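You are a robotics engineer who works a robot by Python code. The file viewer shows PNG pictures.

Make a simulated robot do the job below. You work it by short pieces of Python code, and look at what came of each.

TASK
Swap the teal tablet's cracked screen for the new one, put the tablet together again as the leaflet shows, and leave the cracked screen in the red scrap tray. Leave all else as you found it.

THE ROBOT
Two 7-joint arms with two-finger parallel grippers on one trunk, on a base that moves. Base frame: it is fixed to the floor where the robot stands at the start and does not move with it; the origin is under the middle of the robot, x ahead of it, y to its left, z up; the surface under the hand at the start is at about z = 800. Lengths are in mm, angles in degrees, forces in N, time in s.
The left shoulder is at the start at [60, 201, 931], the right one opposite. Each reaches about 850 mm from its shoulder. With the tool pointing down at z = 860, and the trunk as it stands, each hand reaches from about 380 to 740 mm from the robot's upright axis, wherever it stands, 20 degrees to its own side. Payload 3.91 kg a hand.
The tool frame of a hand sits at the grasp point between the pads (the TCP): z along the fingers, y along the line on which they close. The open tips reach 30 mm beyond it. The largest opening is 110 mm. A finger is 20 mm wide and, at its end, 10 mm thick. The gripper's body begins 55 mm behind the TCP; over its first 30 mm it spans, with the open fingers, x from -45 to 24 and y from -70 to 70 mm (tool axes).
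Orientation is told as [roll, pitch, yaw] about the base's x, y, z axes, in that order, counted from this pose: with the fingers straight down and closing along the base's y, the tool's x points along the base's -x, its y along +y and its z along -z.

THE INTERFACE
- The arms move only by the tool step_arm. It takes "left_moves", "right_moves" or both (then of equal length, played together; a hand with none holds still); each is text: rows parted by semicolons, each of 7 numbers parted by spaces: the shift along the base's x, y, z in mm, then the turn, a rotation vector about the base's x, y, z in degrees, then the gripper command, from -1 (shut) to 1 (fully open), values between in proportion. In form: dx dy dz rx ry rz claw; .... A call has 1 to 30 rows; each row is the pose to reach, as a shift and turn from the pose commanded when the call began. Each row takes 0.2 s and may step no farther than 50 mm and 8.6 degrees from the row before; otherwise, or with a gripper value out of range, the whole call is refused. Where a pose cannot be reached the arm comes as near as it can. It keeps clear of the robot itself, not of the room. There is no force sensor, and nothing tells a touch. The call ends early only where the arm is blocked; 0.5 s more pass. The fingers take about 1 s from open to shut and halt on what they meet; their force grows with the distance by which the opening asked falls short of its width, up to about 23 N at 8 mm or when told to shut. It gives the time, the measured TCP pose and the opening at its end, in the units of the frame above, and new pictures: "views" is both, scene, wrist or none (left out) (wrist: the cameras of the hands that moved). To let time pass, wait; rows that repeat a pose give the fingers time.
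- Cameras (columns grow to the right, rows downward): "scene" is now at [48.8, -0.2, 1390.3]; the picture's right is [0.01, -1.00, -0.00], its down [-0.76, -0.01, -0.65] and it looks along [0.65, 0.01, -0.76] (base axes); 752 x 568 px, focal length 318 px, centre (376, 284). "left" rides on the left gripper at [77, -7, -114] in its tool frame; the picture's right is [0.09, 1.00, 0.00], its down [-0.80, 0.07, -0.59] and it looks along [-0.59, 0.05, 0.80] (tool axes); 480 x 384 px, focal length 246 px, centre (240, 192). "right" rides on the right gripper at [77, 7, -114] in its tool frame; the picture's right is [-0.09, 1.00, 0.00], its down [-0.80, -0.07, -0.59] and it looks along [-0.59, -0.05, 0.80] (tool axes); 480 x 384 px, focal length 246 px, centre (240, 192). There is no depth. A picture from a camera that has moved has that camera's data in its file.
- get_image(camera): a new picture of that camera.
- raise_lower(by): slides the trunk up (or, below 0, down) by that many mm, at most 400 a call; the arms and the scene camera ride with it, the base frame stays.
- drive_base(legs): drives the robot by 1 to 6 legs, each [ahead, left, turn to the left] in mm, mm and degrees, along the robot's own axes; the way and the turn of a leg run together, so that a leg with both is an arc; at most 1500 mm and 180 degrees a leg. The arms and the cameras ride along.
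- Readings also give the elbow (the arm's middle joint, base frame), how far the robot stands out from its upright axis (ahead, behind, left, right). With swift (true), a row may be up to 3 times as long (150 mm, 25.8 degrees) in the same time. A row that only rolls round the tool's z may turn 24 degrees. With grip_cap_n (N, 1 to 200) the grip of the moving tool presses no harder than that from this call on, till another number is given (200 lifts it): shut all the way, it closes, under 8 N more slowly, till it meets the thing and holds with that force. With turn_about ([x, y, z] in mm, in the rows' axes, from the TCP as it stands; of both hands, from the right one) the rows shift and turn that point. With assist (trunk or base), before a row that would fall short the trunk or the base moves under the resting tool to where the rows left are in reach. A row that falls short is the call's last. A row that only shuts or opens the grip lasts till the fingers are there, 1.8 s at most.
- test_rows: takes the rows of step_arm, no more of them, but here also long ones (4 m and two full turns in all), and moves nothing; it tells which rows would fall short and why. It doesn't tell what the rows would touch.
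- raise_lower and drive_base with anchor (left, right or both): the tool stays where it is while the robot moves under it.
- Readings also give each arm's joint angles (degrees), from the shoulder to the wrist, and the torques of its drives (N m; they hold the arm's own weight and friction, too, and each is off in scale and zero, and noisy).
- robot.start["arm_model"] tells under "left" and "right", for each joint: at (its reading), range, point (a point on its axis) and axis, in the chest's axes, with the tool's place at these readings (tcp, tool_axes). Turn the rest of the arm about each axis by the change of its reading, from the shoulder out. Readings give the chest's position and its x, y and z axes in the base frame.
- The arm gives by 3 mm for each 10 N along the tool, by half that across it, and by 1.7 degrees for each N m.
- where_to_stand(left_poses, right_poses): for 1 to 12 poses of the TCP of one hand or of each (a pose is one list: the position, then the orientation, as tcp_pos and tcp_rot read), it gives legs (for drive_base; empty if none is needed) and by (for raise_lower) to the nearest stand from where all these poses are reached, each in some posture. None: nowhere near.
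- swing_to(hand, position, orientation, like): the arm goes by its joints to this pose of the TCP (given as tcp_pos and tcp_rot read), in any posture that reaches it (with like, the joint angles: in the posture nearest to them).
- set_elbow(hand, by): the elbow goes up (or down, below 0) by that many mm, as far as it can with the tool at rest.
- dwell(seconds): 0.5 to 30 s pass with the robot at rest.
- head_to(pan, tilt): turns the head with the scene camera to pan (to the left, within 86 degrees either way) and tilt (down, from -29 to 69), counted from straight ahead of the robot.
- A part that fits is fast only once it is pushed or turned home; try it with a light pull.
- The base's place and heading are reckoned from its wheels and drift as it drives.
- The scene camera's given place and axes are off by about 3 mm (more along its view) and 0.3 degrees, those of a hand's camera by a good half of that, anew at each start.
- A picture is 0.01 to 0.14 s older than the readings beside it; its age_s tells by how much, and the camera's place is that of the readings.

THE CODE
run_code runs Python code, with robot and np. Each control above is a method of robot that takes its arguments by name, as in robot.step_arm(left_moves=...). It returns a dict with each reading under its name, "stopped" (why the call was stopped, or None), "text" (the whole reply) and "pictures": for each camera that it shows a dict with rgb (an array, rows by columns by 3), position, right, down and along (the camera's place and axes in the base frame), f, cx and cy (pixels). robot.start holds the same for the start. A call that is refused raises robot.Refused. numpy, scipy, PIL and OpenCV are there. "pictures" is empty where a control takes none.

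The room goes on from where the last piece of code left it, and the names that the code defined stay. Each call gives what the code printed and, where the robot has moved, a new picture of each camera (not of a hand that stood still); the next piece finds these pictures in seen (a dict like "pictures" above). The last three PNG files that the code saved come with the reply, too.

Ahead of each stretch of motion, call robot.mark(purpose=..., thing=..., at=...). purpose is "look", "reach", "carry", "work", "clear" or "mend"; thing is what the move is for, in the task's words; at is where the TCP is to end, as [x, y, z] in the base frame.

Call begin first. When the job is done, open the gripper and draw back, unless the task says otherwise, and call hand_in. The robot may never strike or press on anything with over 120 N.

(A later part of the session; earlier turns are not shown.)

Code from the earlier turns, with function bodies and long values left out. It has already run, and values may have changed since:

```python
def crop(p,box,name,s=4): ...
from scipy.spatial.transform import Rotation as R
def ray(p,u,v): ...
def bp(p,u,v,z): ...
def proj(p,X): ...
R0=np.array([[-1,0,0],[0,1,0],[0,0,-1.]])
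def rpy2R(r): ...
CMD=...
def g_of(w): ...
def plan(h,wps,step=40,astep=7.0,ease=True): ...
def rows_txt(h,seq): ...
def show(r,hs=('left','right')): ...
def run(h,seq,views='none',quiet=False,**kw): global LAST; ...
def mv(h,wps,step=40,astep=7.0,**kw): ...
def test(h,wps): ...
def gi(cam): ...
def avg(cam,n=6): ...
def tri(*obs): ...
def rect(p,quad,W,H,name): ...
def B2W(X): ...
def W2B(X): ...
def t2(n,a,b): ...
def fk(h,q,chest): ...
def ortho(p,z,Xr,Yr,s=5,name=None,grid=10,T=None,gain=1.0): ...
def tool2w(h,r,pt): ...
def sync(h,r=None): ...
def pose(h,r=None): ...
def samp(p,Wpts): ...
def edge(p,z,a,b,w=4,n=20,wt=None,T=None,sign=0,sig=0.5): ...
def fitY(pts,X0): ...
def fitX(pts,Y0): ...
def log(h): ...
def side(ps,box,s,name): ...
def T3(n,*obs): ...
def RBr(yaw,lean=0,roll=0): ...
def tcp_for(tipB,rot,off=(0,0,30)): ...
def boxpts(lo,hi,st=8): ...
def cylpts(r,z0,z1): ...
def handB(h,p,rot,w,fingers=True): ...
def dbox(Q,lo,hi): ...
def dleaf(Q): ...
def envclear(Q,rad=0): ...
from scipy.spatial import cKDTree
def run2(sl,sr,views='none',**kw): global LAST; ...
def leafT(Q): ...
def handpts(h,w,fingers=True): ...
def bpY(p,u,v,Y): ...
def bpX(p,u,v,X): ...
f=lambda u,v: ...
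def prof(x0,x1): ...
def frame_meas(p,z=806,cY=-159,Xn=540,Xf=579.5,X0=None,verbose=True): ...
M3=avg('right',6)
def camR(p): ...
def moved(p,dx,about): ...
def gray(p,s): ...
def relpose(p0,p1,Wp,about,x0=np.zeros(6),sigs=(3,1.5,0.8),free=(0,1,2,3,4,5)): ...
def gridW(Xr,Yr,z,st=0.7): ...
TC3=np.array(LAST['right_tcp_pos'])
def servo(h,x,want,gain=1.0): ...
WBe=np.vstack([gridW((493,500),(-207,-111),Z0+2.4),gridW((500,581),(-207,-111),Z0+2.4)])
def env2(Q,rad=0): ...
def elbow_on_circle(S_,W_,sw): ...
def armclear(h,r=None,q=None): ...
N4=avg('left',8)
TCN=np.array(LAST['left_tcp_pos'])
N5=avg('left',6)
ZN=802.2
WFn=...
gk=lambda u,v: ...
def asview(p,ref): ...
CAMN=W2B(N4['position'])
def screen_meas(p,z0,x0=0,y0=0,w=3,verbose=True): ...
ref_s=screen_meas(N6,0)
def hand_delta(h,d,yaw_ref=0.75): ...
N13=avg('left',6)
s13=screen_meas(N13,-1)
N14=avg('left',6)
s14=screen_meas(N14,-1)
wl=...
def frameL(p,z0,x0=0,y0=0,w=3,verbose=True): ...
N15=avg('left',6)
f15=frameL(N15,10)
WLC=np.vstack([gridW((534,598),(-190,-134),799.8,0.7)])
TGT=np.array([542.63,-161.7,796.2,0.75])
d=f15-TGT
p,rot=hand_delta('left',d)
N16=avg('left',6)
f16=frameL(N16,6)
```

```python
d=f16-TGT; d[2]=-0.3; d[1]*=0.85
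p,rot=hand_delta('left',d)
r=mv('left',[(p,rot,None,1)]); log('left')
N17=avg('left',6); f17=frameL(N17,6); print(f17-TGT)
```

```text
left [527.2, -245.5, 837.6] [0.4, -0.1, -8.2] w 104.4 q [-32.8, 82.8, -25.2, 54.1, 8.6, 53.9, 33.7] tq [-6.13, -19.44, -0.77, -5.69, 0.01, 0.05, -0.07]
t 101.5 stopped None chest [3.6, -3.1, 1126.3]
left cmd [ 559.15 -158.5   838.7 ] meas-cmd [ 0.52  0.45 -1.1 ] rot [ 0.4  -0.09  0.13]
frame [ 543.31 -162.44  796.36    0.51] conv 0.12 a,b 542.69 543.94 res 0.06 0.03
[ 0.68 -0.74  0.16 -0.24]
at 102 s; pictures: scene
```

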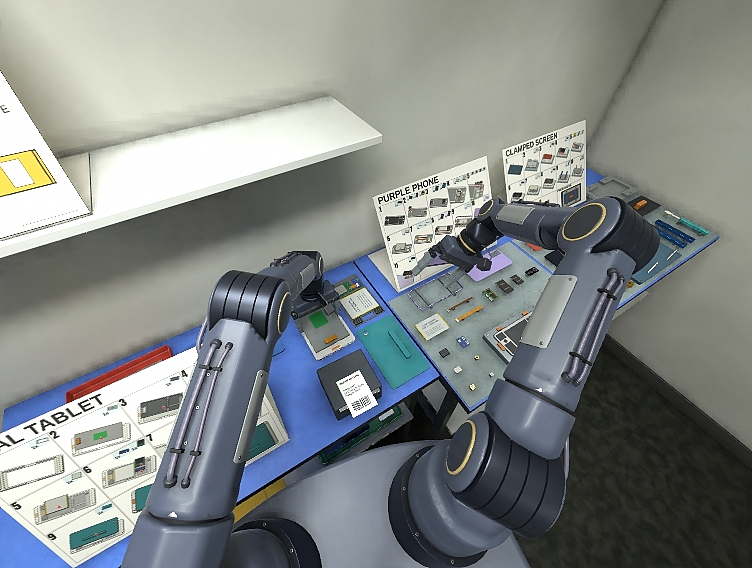

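```python
d=f17-TGT; d[2]=-0.2; d[3]=-0.12; d[:2]*=0.85
p,rot=hand_delta('left',d)
r=mv('left',[(p,rot,None,1)]); log('left')
N18=avg('left',6); f18=frameL(N18,6); print(f18-TGT)
```

```text
left [527.0, -246.1, 836.8] [0.3, -0.1, -8.3] w 104.4 q [-32.8, 82.8, -25.2, 54.1, 8.6, 53.9, 33.7] tq [-6.58, -19.19, -1.02, -5.39, 0.02, -0.01, 0.01]
t 101.8 stopped None chest [3.6, -3.1, 1126.3]
left cmd [ 559.73 -159.13  838.5 ] meas-cmd [-0.16  0.45 -1.7 ] rot [ 0.3  -0.1   0.15]
frame [ 542.8  -162.97  796.29    0.45] conv 0.08 a,b 542.25 543.35 res 0.05 0.05
[ 0.17 -1.27  0.09 -0.3 ]
at 102 s; pictures: scene
```

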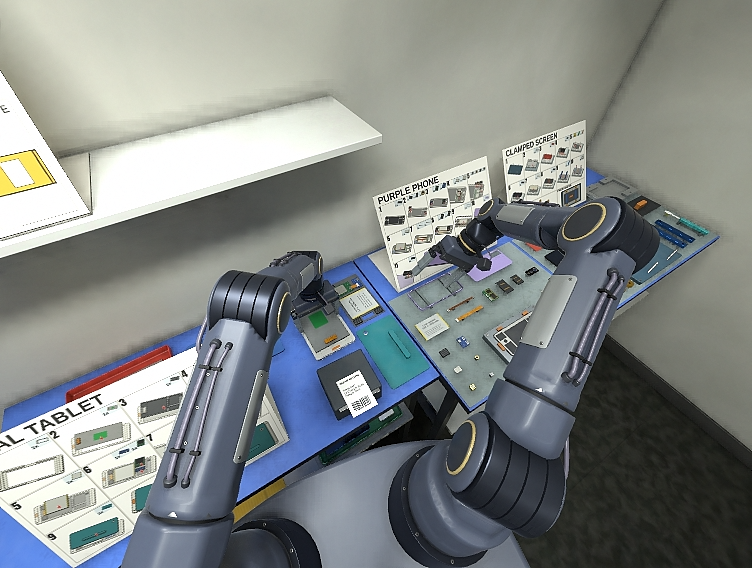

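```python
def tilt_pose(p0,r0,d,roll,pitch,yaw=0,depth=29):
    c=p0+r0.as_matrix()@R0@np.array([0,0,depth]); Rt=R.from_rotvec(B2W([roll,pitch,yaw]),degrees=True)
    return c+B2W(d)+Rt.apply(p0-c), Rt*r0
P0,RR0=CMD['left']['p'].copy(),CMD['left']['r']
w1=tilt_pose(P0,RR0,[1.7,0.4,0.8],0.6,-0.5,-0.2); w2=tilt_pose(P0,RR0,[1.7,0.4,-0.3],1.9,-1.5,-0.2)
r=mv('left',[(*w1,None,1),(*w2,None,2)]); log('left')
N19=avg('left',6)
def frame6(p,x0): 
    return relpose(N4,p,WFo_n,TCN+[0,0,-29],x0,sigs=(1.5,.8),free=(0,1,2,5))
WFo_n=np.vstack([gridW((492,546),(-225,-220),ZN,0.4),gridW((484,546),(-104,-98),ZN,0.4),gridW((592,602),(-224,-219.5),ZN,0.4),gridW((592,602),(-103,-98),ZN,0.4)])
print(frame6(N18,[0,0,6,0.3,0,0]),frame6(N19,[1,1,6,2.2,-1.5,0]))
print('in hand',relpose(asview(N16,N4),N19,WLC,TCN,free=(0,1,2,4,5)))
crop(N19,(100,0,400,230),'a.png',4.5)
```

```text
left [528.2, -248.4, 837.4] [2.0, -1.4, -8.6] w 104.4 q [-34.0, 83.8, -26.5, 53.1, 7.6, 54.4, 35.1] tq [-6.7, -18.82, -1.32, -5.72, -0.09, 0.1, 0.02]
t 102.8 stopped None chest [3.6, -3.1, 1126.3]
left cmd [ 560.67 -159.69  838.17] meas-cmd [ 0.45 -1.07 -0.77] rot [0.12 0.12 0.07]
(array([-0.92,  1.63,  6.07,  0.3 ,  0.  ,  0.02]), np.float64(0.13332721651604618)) (array([ 1.42,  0.71,  5.87,  2.2 , -1.5 , -0.36]), np.float64(0.16948089635065663))
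in hand (array([ 0.04, -0.02,  0.11,  0.  ,  0.17,  0.07]), np.float64(0.13529765574210884))
at 103 s; pictures: scene, a.png
```

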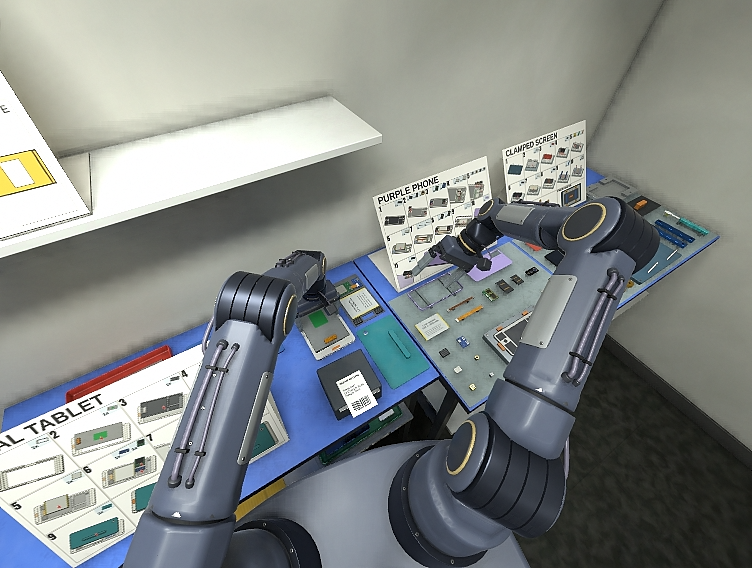

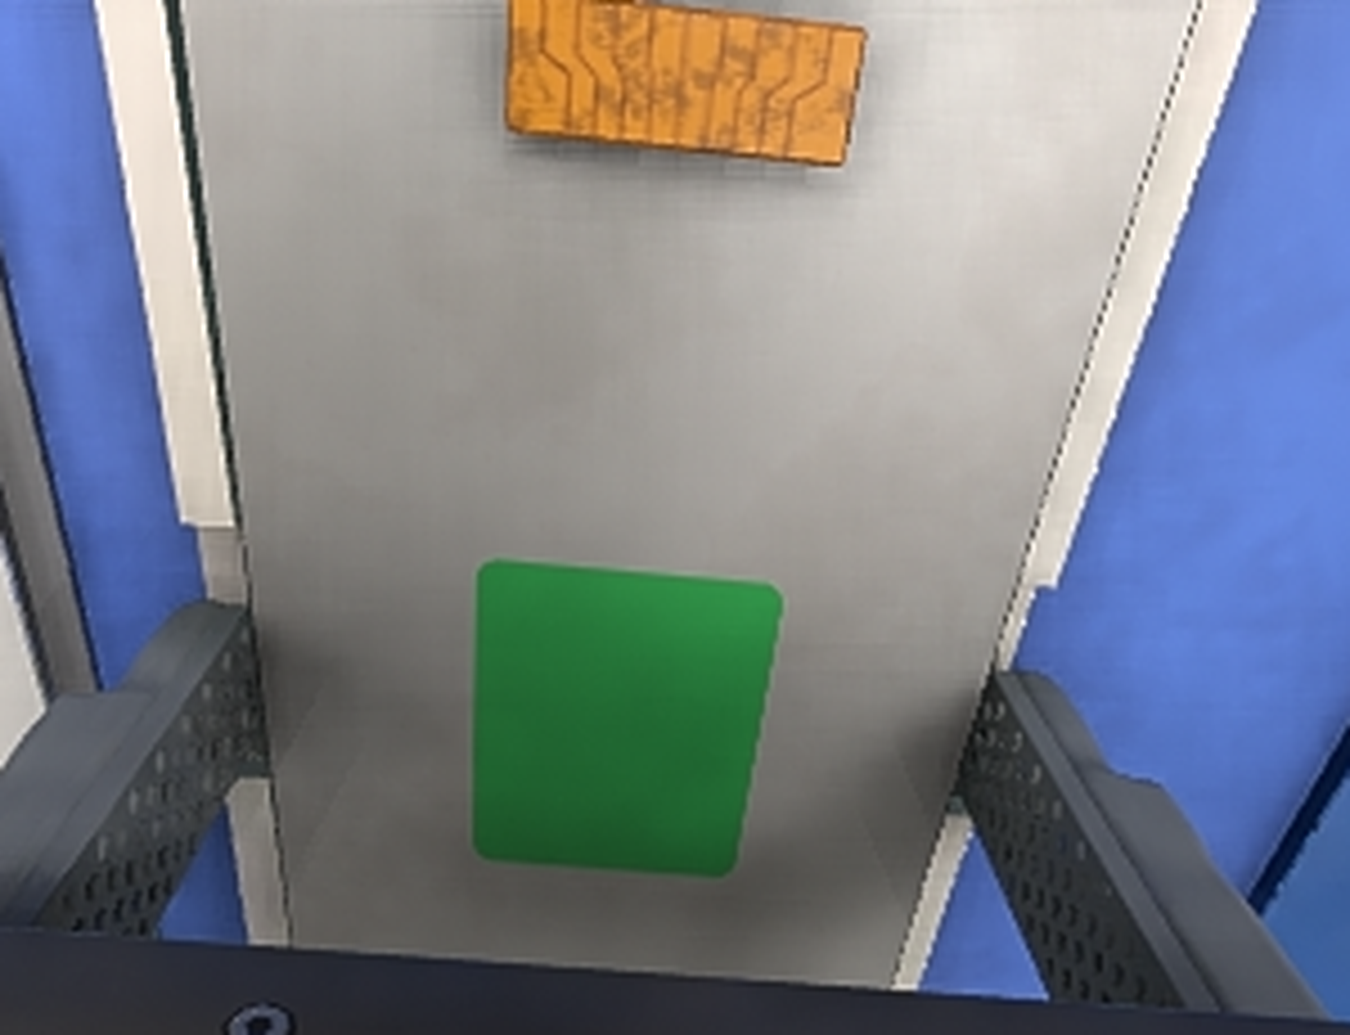

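```python
w3=tilt_pose(P0,RR0,[-1.7,-0.9,-0.5],1.9,-1.5,-0.25); w4=tilt_pose(P0,RR0,[-2.0,-1.1,-2.4],1.6,0.1,-0.25); w5=tilt_pose(P0,RR0,[-1.9,-1.2,-4.2],-0.2,0.1,-0.25)
r=mv('left',[(*w3,None,2),(*w4,None,2),(*w5,None,2)]); log('left')
N20=avg('left',6)
print(frame6(N20,[-1,0,2,0,0,0])); f20=frameL(N20,2); print(f20-TGT)
print('in hand',relpose(asview(N16,N4),N20,WLC,TCN,free=(0,1,2,4,5)))
crop(N20,(100,0,400,230),'a.png',4.5)
```

```text
left [525.7, -248.1, 833.3] [0.1, 0.1, -8.7] w 104.4 q [-32.4, 83.4, -24.8, 53.8, 8.6, 53.5, 33.3] tq [-6.44, -19.52, -0.72, -5.57, 0.01, 0.02, -0.05]
t 104.3 stopped None chest [3.7, -3.0, 1126.3]
left cmd [ 557.88 -160.23  834.3 ] meas-cmd [ 0.72 -0.63 -1.  ] rot [ 0.3   0.   -0.01]
(array([-1.5 ,  1.01,  0.92,  0.  ,  0.  , -0.24]), np.float64(0.12300559540778644))
frame [ 543.29 -162.19  801.48    0.71] conv 0.29 a,b 542.53 544.06 res 0.05 0.03
[ 0.66 -0.49  5.28 -0.04]
in hand (array([ 0.02, -0.01, -0.  ,  0.  ,  0.04,  0.  ]), np.float64(0.047638264169181654))
at 104 s; pictures: scene, left, a.png
```

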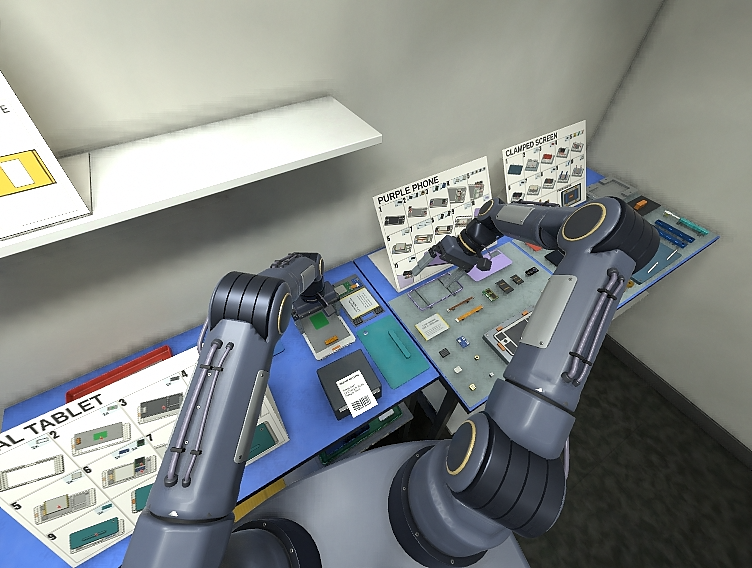

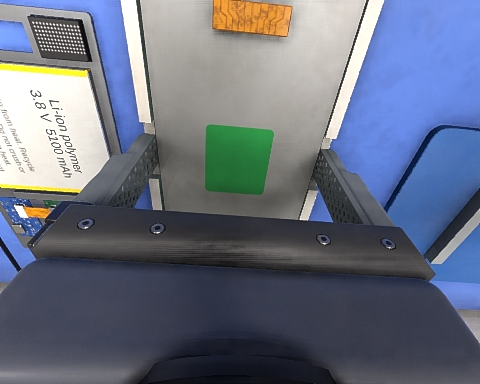

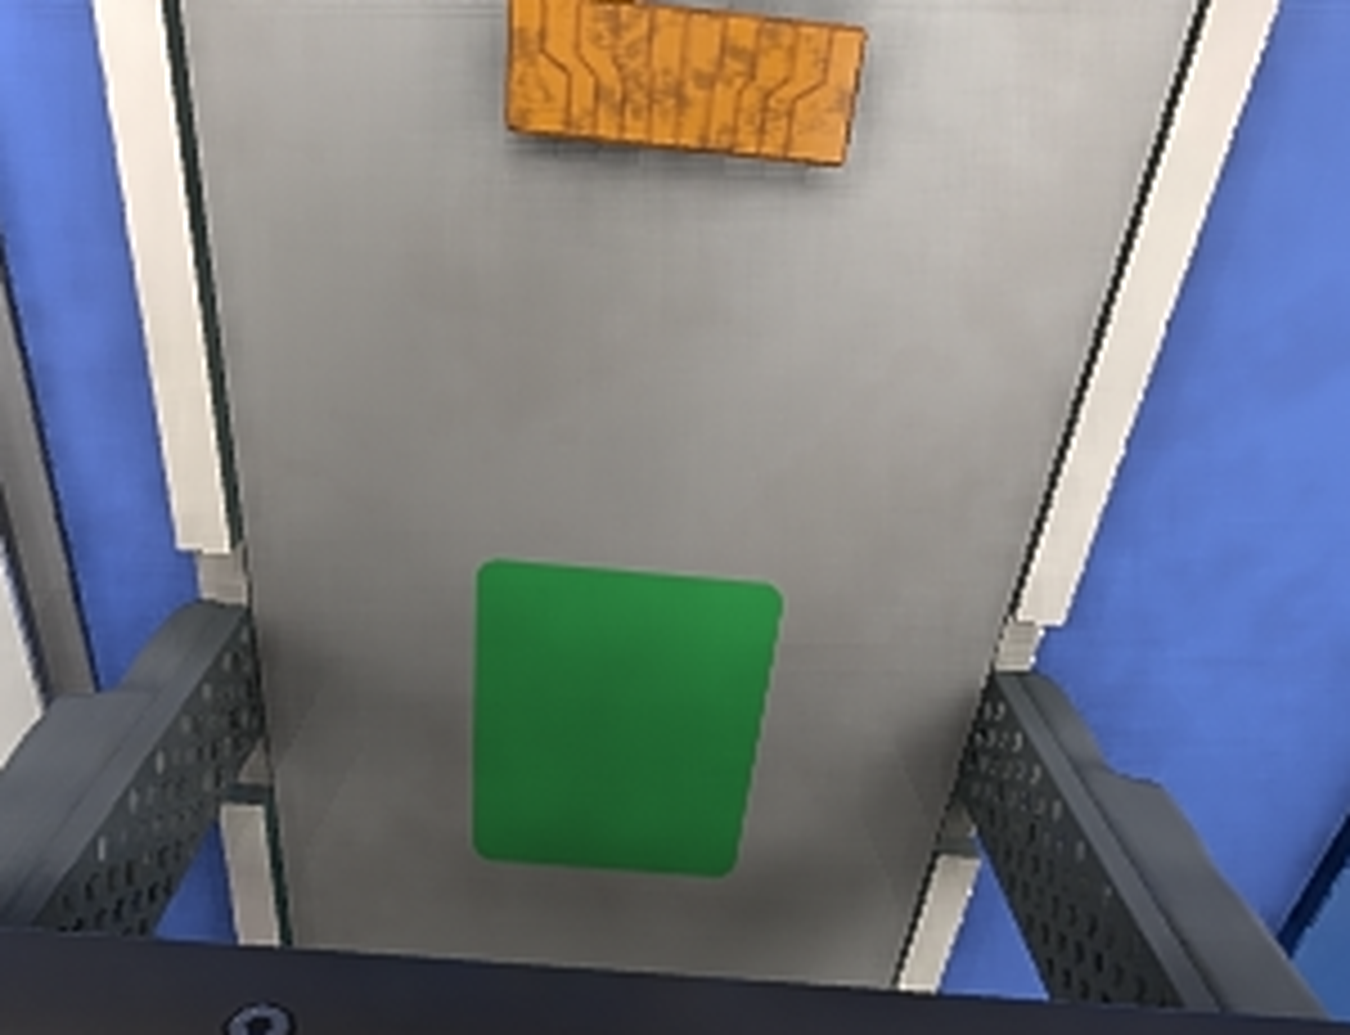

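```python
pl=W2B(CMD['left']['p'])
r=mv('left',[(B2W(pl+[0.3,0,-1.4]),None,None,1),(None,None,1)]); log('left')
N21=avg('left',6); print(frame6(N21,[-1,0,0,0,0,0])); FLOOR_L=CMD['left']['p'].copy()
robot.mark(purpose='work',thing="the new screen, pressed home in the frame",at=list(B2W(pl+[0.3,0,1.5])))
r=mv('left',[(B2W(pl+[0.3,0,9]),None,None,2),(B2W(pl+[0.3,0,10]),None,g_of(64),3),(B2W(pl+[0.3,0,2]),None,None,2),(B2W(pl+[0.3,0,-6.5]),None,None,3)]); log('left')
N22=avg('left',6); print(frame6(N22,[-1,0,2,0,0,0]))
side([N21,N22],(100,0,400,230),2.7,'a.png')
```

```text
left [525.3, -246.1, 830.4] [0.0, 0.1, -8.7] w 110.0 q [-32.3, 83.4, -24.7, 53.8, 8.6, 53.4, 33.3] tq [-5.82, -18.09, -0.45, -4.55, 0.06, -0.05, -0.03]
t 105.0 stopped None chest [3.4, -2.9, 1126.4]
left cmd [ 558.18 -160.23  832.9 ] meas-cmd [-0.29  1.28 -2.5 ] rot [ 0.2  -0.   -0.01]
(array([-1.26,  1.65, -0.08,  0.  ,  0.  , -0.23]), np.float64(0.12060145752487643))
left [526.4, -248.0, 833.2] [0.0, -0.1, -8.7] w 64.0 q [-32.4, 83.6, -24.7, 53.3, 8.4, 53.6, 33.5] tq [-3.12, -11.54, -0.59, -3.58, -0.06, -1.12, 0.0]
t 108.5 stopped None chest [0.9, -2.2, 1127.0]
left cmd [ 558.18 -160.23  827.8 ] meas-cmd [ 1.1  -0.42  5.4 ] rot [ 0.2 -0.2 -0. ]
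(array([-1.22, -0.15,  1.96,  0.  ,  0.  , -0.22]), np.float64(0.40322040241662876))
at 109 s; pictures: scene, left, a.png
```

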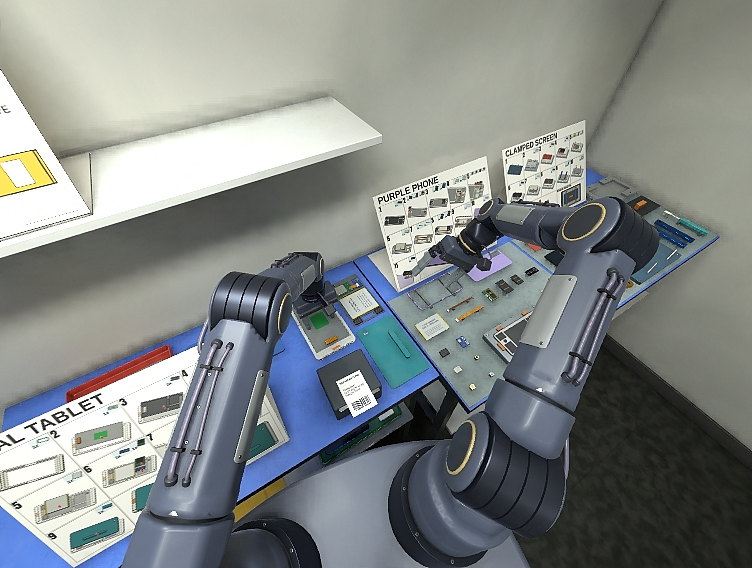

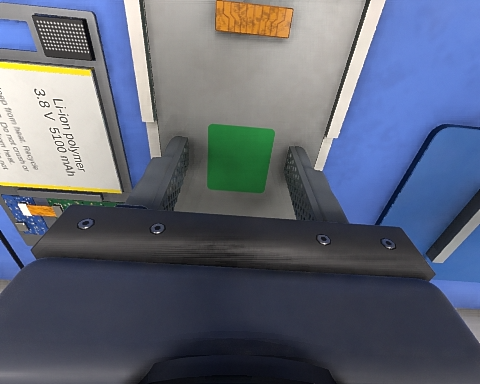

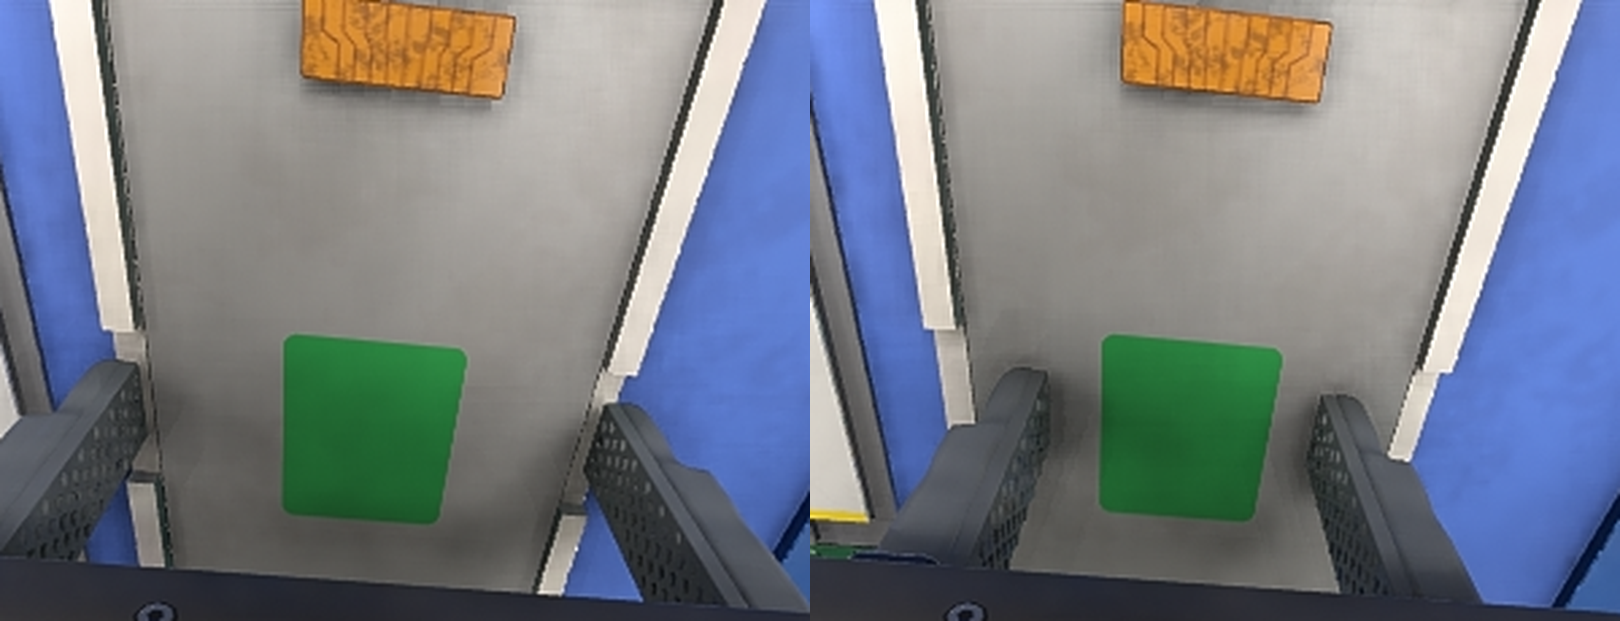

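```python
WFo_m=np.vstack([gridW((492,546),(-225,-220),ZN,0.4),gridW((484,546),(-104,-98),ZN,0.4)])
WSn=np.vstack([gridW((534,598),(-187,-136),799.8,0.7),gridW((486,497),(-184,-141),805,0.5)])
def both(p,z):
    a=relpose(N4,p,WFo_m,TCN+[0,0,-29],[-1,0.5,z,0,0,0],sigs=(1.5,.8),free=(0,1,2,5))[0]; b=relpose(asview(N16,N4),p,WSn,TCN+[0,0,-29],[0,0,z,0,0,0],sigs=(1.5,.8),free=(0,1,2,5))[0]
    print('frame',a,'screen',b,'screen in frame',a-b); return a,b
both(N21,0); a,b=both(N22,2)
robot.mark(purpose='work',thing="the new screen, tried with a light pull",at=list(B2W(pl+[0.3,0,3])))
r=mv('left',[(B2W(pl+[0.3,0,8]),None,None,2),(None,None,1,3),(B2W(pl+[0.3,0,3]),None,None,1),(B2W(pl+[0.3,0,-2.6]),None,None,2)]); log('left')
N23=avg('left',6); both(N23,0)
```

```text
frame [-1.27  1.67 -0.04  0.    0.   -0.2 ] screen [ 0.02  0.51  0.69  0.    0.   -0.  ] screen in frame [-1.28  1.16 -0.73  0.    0.   -0.2 ]
frame [-1.54 -0.12  1.97  0.    0.   -0.19] screen [-0.71 -1.21  3.27  0.    0.   -0.07] screen in frame [-0.83  1.08 -1.3   0.    0.   -0.12]
left [525.6, -247.2, 830.4] [0.3, 0.1, -8.6] w 109.8 q [-32.3, 83.6, -24.6, 53.3, 8.3, 53.7, 33.6] tq [-6.31, -18.47, -0.63, -4.56, 0.03, 0.04, -0.04]
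t 111.3 stopped None chest [2.4, -2.8, 1126.1]
left cmd [ 558.18 -160.23  831.7 ] meas-cmd [ 0.18  0.24 -1.3 ] rot [0.5  0.   0.09]
frame [-1.28  0.17  0.14  0.    0.   -0.19] screen [-0.25 -1.05  0.74  0.    0.    0.02] screen in frame [-1.03  1.23 -0.6   0.    0.   -0.21]
at 111 s; pictures: scene, left
```

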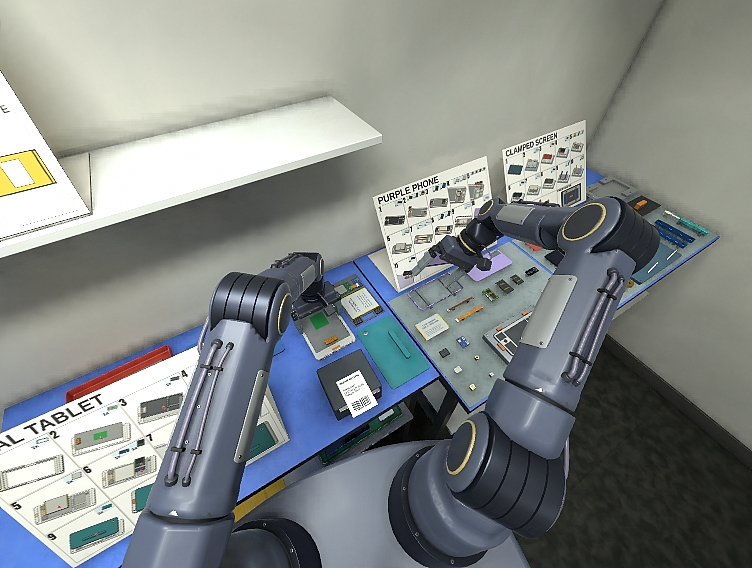

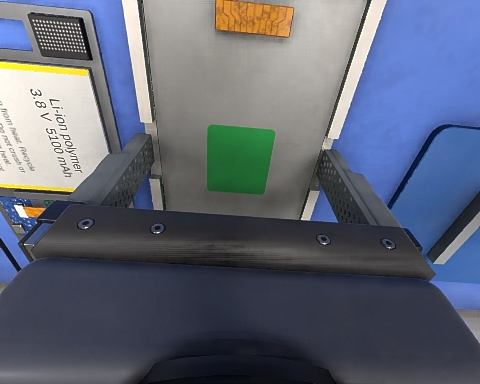

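```python
r=mv('left',[(B2W(pl+[0.3,0.5,-3.4]),None,None,1),(None,None,g_of(99))],quiet=True)
N24=avg('left',6); both(N24,0)
r=mv('left',[(B2W(pl+[0.3,0.5,3.2]),None,None,3)]); log('left')
N25=avg('left',6); both(N25,1.5)
WPad=np.vstack([gridW((520,600),(-300,-240),804,0.8)])
print('vs mid-plate on bench',relpose(asview(N24,N4),N25,WPad,TCN,[0,0,3,0,0,0],free=(0,1,2)))
side([N24,N25],(100,0,400,230),2.7,'a.png')
```

```text
frame [-1.84  1.16  0.06  0.    0.   -0.13] screen [-0.64 -0.04  0.72  0.    0.    0.11] screen in frame [-1.2   1.2  -0.66  0.    0.   -0.24]
left [526.1, -247.6, 835.5] [0.3, 0.2, -8.6] w 104.7 q [-32.5, 83.0, -24.6, 53.7, 8.2, 54.0, 33.5] tq [-6.08, -19.19, -0.87, -5.13, -0.03, 0.1, -0.06]
t 113.9 stopped None chest [2.4, -2.8, 1126.0]
left cmd [ 558.18 -159.73  837.5 ] meas-cmd [ 0.74 -0.58 -2.  ] rot [0.5  0.1  0.09]
frame [-2.36  0.22  4.01  0.    0.   -0.09] screen [-0.63 -0.04  0.7   0.    0.    0.1 ] screen in frame [-1.73  0.26  3.31  0.    0.   -0.19]
vs mid-plate on bench (array([ 0.07, -1.26,  3.9 ,  0.  ,  0.  ,  0.  ]), np.float64(0.2592157226412161))
at 114 s; pictures: scene, left, a.png
```

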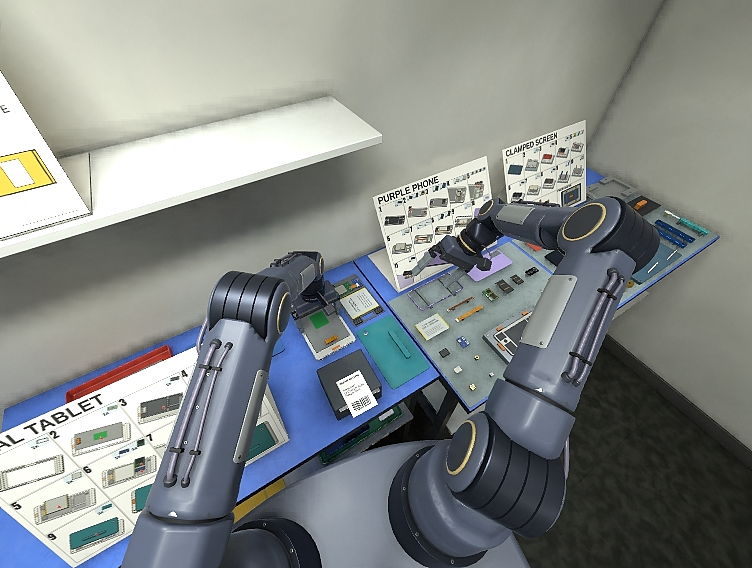

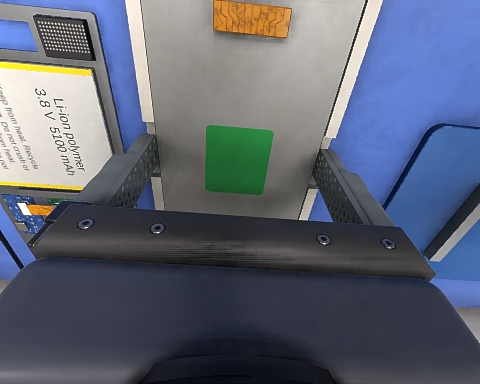

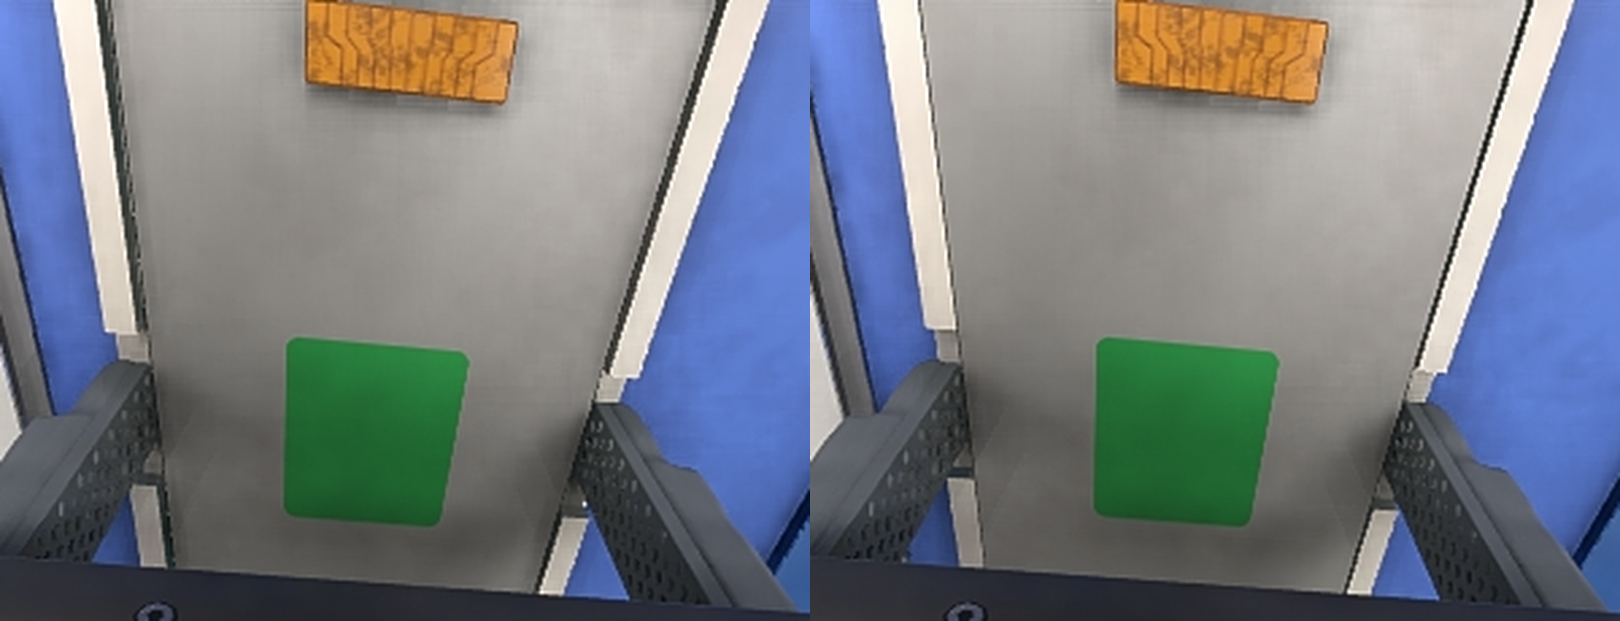

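```python
robot.mark(purpose='carry',thing="the new screen, laid on the frame's ledge",at=list(B2W(pl+[0.8,0.6,-2])))
r=mv('left',[(B2W(pl+[0.8,0.6,-2.0]),None,None,3),(None,None,1)]); log('left')
N26=avg('left',6); both(N26,0)
crop(N26,(100,0,400,230),'a.png',4.5)
```

```text
left [526.5, -247.7, 830.9] [0.1, 0.2, -8.7] w 109.9 q [-32.1, 83.5, -24.5, 53.4, 8.3, 53.7, 33.4] tq [-5.58, -17.85, -0.85, -4.43, -0.04, 0.03, -0.02]
t 115.1 stopped None chest [2.2, -2.7, 1126.1]
left cmd [ 558.68 -159.63  832.3 ] meas-cmd [ 0.65 -0.71 -1.4 ] rot [ 0.3   0.1  -0.01]
frame [-1.53  1.96 -0.    0.    0.   -0.27] screen [-0.49  0.89  0.56  0.    0.    0.  ] screen in frame [-1.04  1.07 -0.57  0.    0.   -0.27]
at 115 s; pictures: scene, left, a.png
```

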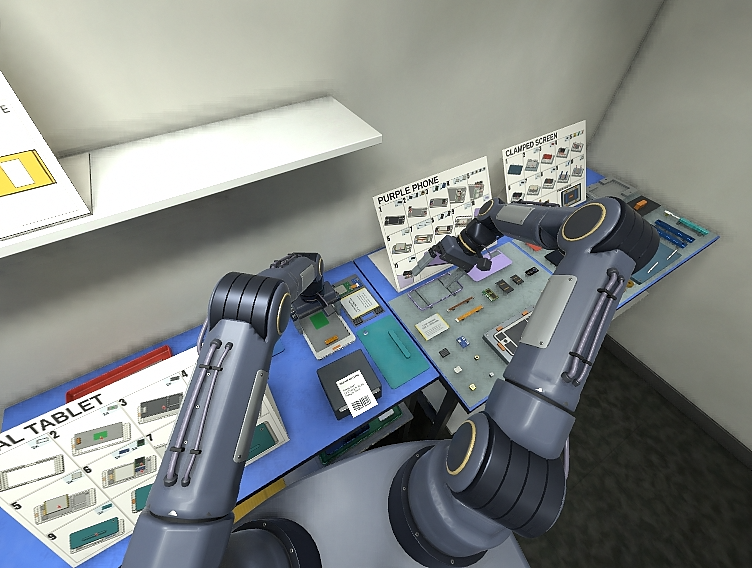

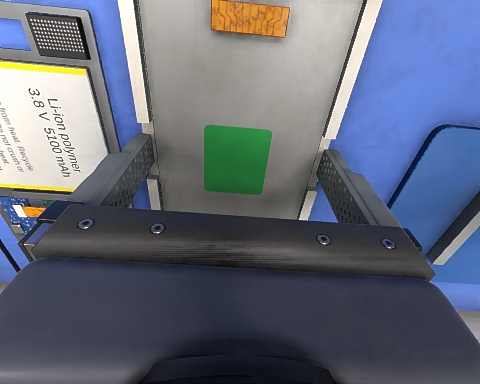

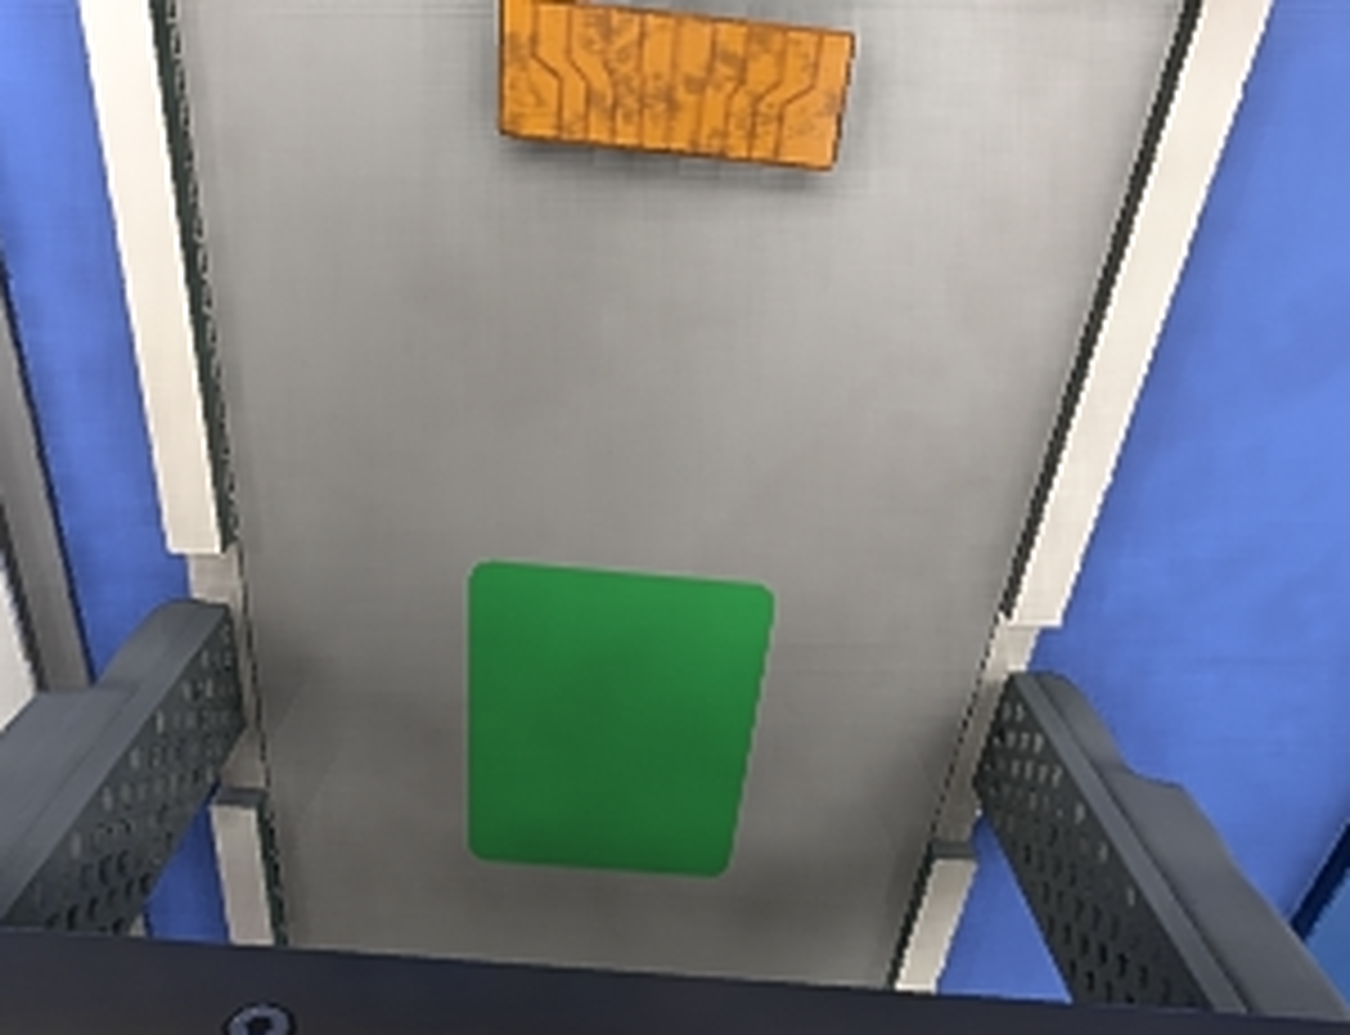

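```python
RHs=np.vstack([handB('right',B2W([560,-159,z]),RBr(0,0),110) for z in (830,860)]+[handB('right',B2W([530,-182,z]),RBr(0,-25),20) for z in (842,880)]); tr=cKDTree(RHs)
pk=B2W([392,-80,950]); rk=RBr(-35,18)
Q=handB('left',pk,rk,110); print(envclear(Q),tr.query(Q)[0].min())
wl=[(B2W([558.7,-159.6,850]),None,None,2),(B2W([520,-150,925]),RBr(-8,6),None),(pk,rk,None)]
wr=[(B2W([470,-420,945]),RBr(-14,0,26),None,4),(B2W([560,-300,905]),RBr(1.3,0),None,6),(B2W([577,-290,858]),RBr(1.3,0),None,3)]
sl,sr=plan('left',wl),plan('right',wr); print(len(sl),len(sr),test('right',wr),test('left',wl))
for i in range(max(len(sl),len(sr))):
    a=sl[min(i,len(sl)-1)];b=sr[min(i,len(sr)-1)]
    Q=handB('left',a[0],a[1],110); Q2=handB('right',b[0],b[1],110); print(envclear(Q),env2(Q2)['purple'],round(cKDTree(Q2).query(Q)[0].min()))
```

```text
{'leaf': 41, 'printer': 39, 'shelf': 180, 'wall': 283} 67.48288301488138
10 13 every row is in reach every row is in reach
{'leaf': 160, 'printer': 92, 'shelf': 194, 'wall': 127} 120 177
{'leaf': 157, 'printer': 98, 'shelf': 185, 'wall': 127} 114 160
{'leaf': 140, 'printer': 106, 'shelf': 158, 'wall': 144} 107 143
{'leaf': 126, 'printer': 119, 'shelf': 132, 'wall': 156} 100 129
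{'leaf': 115, 'printer': 113, 'shelf': 106, 'wall': 168} 85 108
{'leaf': 95, 'printer': 83, 'shelf': 104, 'wall': 190} 69 101
{'leaf': 76, 'printer': 57, 'shelf': 114, 'wall': 212} 53 105
{'leaf': 60, 'printer': 37, 'shelf': 132, 'wall': 235} 37 116
{'leaf': 48, 'printer': 35, 'shelf': 155, 'wall': 259} 21 142
{'leaf': 41, 'printer': 39, 'shelf': 180, 'wall': 283} 21 157
{'leaf': 41, 'printer': 39, 'shelf': 180, 'wall': 283} 17 158
{'leaf': 41, 'printer': 39, 'shelf': 180, 'wall': 283} 20 159
{'leaf': 41, 'printer': 39, 'shelf': 180, 'wall': 283} 23 161
at 115 s; pictures: scene
```

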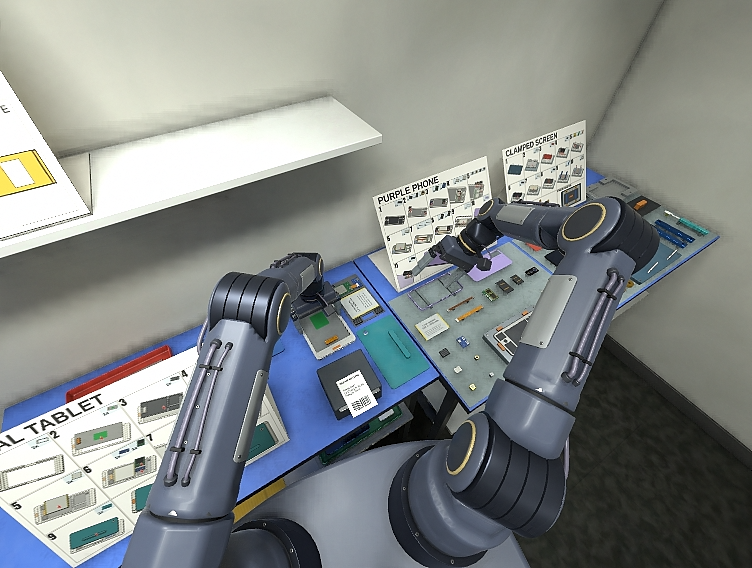

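```python
robot.mark(purpose='reach',thing="the mid-plate with its parts",at=list(B2W([577,-290,831])))
r=run2(sl,sr); log('left'); log('right'); print(armclear('left'),armclear('right'))
M18=avg('right',6); K4=avg('left',6)
print(relpose(M3,M18,WBe,TC3,[0,0,28,0,0,0],sigs=(6,3,1.5,0.8)))
crop(K4,(120,40,400,230),'a.png',5)
```

```text
left [376.0, -140.0, 949.9] [0.0, -18.0, -43.8] w 109.9 q [-53.3, 44.9, -26.3, 118.7, -5.8, 12.7, 14.3] tq [-3.18, -10.04, -0.28, -3.92, -0.01, -0.26, -0.03]
right [524.6, -376.2, 860.2] [-0.1, -0.1, -7.9] w 110.1 q [-0.5, 68.1, 0.9, 59.8, -25.8, 55.0, 3.7] tq [-6.4, -17.31, 2.01, -4.9, -0.03, -0.08, -0.05]
t 118.3 stopped None chest [0.7, -1.2, 1125.0]
left cmd [392. -80. 950.] meas-cmd [ 1.55  1.92 -0.1 ] rot [ 0.  -0.   0.4]
right cmd [ 577. -290.  858.] meas-cmd [1.   2.51 2.2 ] rot [-0.1 -0.1 -0. ]
('elbow', array([ 220.,   62., 1415.]), 'wrist', array([ 339.,  -42., 1147.]), {'leaf': 120, 'printer': 218, 'shelf': 185, 'wall': 345}) ('elbow', array([ 320., -310., 1244.]), 'wrist', array([ 575., -288., 1066.]), {'leaf': 281, 'printer': 220, 'shelf': 109, 'wall': 109})
(array([-1.24,  1.16, 32.24,  0.11, -0.26,  0.39]), np.float64(0.33774838490679326))
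at 118 s; pictures: scene, right, left, a.png
```

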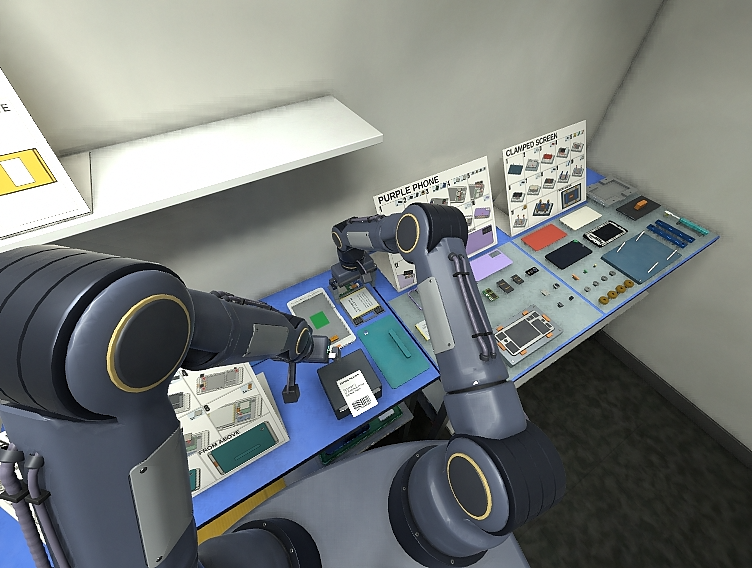

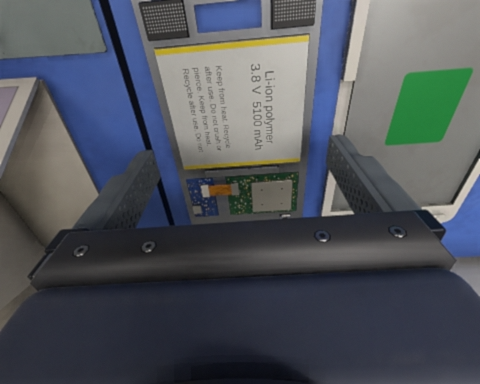

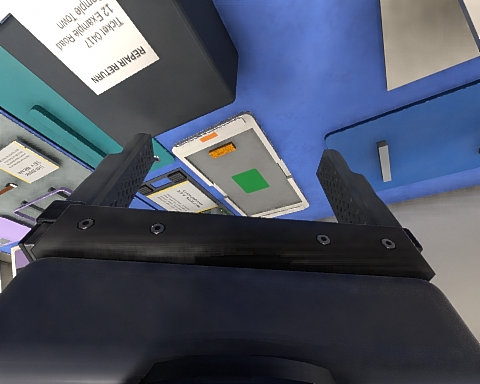

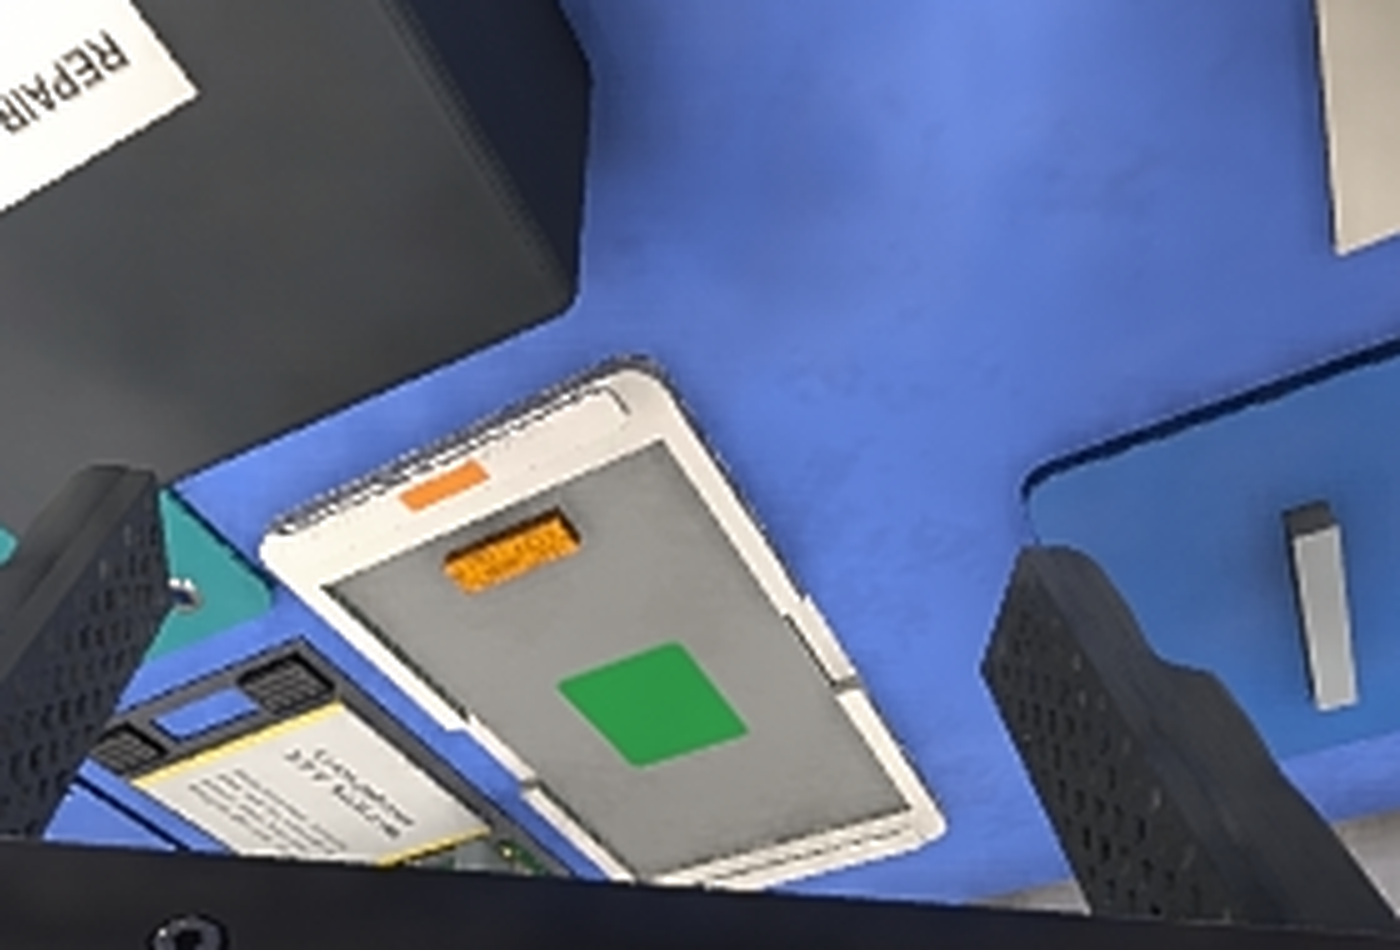

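```python
print('frame right edge',fitY(edge(M18,804,(510,-221),(540,-221),w=5,wt=(1,.5,-1)),560),'plate left edge',fitY(edge(M18,801,(510,-236),(560,-236),w=5,wt=(1,.5,-1)),560),pose('right'))
x,_=relpose(M3,M18,WBe,TC3,[-1.2,1.2,32,0,0,0.4],free=(0,1,2,5))
p,rot=servo('right',x,[-5,0.0,10,0,0,0.35])
r=mv('right',[(p,rot,None,3)]); log('right')
M19=avg('right',6); x,_=relpose(M3,M19,WBe,TC3,[-5,0,10,0,0,0.4]); print(x)
```

```text
frame right edge (np.float64(-220.51), np.float64(0.56), np.float64(0.05)) plate left edge (np.float64(-237.61), np.float64(0.91), np.float64(0.05)) (array([ 578.  , -287.49,  860.2 ]), array([-0.1, -0.1,  1.3]), 110.1)
right [519.8, -378.9, 836.8] [-0.1, -0.2, -7.9] w 110.1 q [0.3, 70.1, 0.4, 60.0, -26.1, 52.6, 3.7] tq [-6.8, -18.32, 2.06, -4.18, 0.01, 0.07, -0.05]
t 120.0 stopped None chest [0.8, -1.2, 1125.0]
right cmd [ 573.02 -291.28  835.71] meas-cmd [0.67 0.36 1.09] rot [-0.1  -0.2   0.03]
[-4.49 -0.61  8.78  0.35 -0.15  0.39]
at 120 s; pictures: scene, right
```

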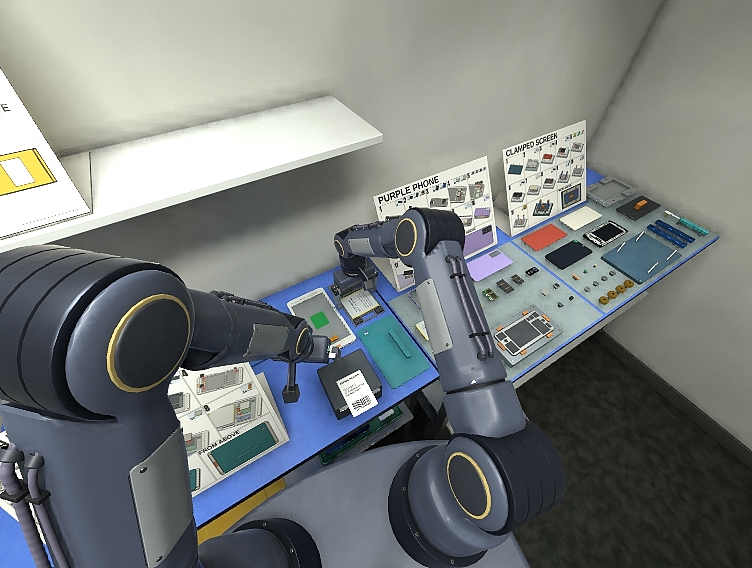

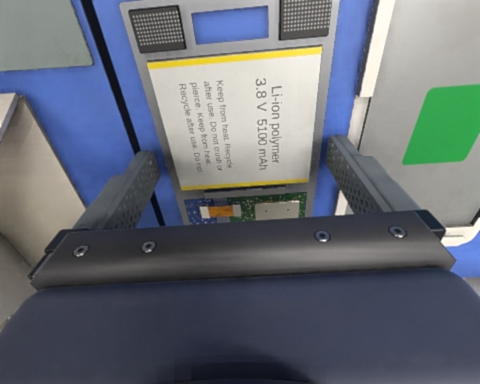

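```python
r=mv('right',[(CMD['right']['p']+B2W([0,0.8,-8.5]),None,None,2),(None,None,g_of(99.5))]); log('right')
M20=avg('right',6); print(relpose(M3,M20,WBe,TC3,[-4.5,0,2,0,0,0.4]))
robot.mark(purpose='carry',thing="the mid-plate with its parts, back into the frame",at=list(B2W([554,-160,833])))
r=mv('right',[(CMD['right']['p']+B2W([0,0,9]),None,None,3)]); log('right')
M21=avg('right',8); xin,_=relpose(M3,M21,WBe,TC3,[-4.5,0,2,0,0,0.4]); print(xin)
```

```text
right [519.7, -377.4, 829.4] [0.0, -0.1, -7.9] w 104.0 q [0.4, 71.0, 0.3, 59.6, -26.1, 52.1, 3.8] tq [-5.78, -16.66, 2.12, -4.45, 0.02, -0.12, -0.15]
t 121.4 stopped None chest [0.6, -1.0, 1125.0]
right cmd [ 573.02 -290.48  827.21] meas-cmd [0.34 1.02 2.19] rot [ 0.   -0.1   0.03]
(array([-5.25,  0.33,  2.51,  0.44, -0.35,  0.3 ]), np.float64(0.31600027815649534))
right [518.6, -376.9, 836.9] [0.0, 0.0, -7.9] w 103.9 q [0.2, 70.0, 0.4, 60.2, -25.9, 52.7, 3.8] tq [-7.01, -18.91, 2.05, -5.09, 0.04, 0.11, -0.01]
t 122.5 stopped None chest [0.9, -1.3, 1125.0]
right cmd [ 573.02 -290.48  836.21] meas-cmd [-0.83  1.34  0.69] rot [0.   0.   0.03]
[-5.23  0.33  2.47  0.46 -0.31  0.31]
at 123 s; pictures: scene, right
```

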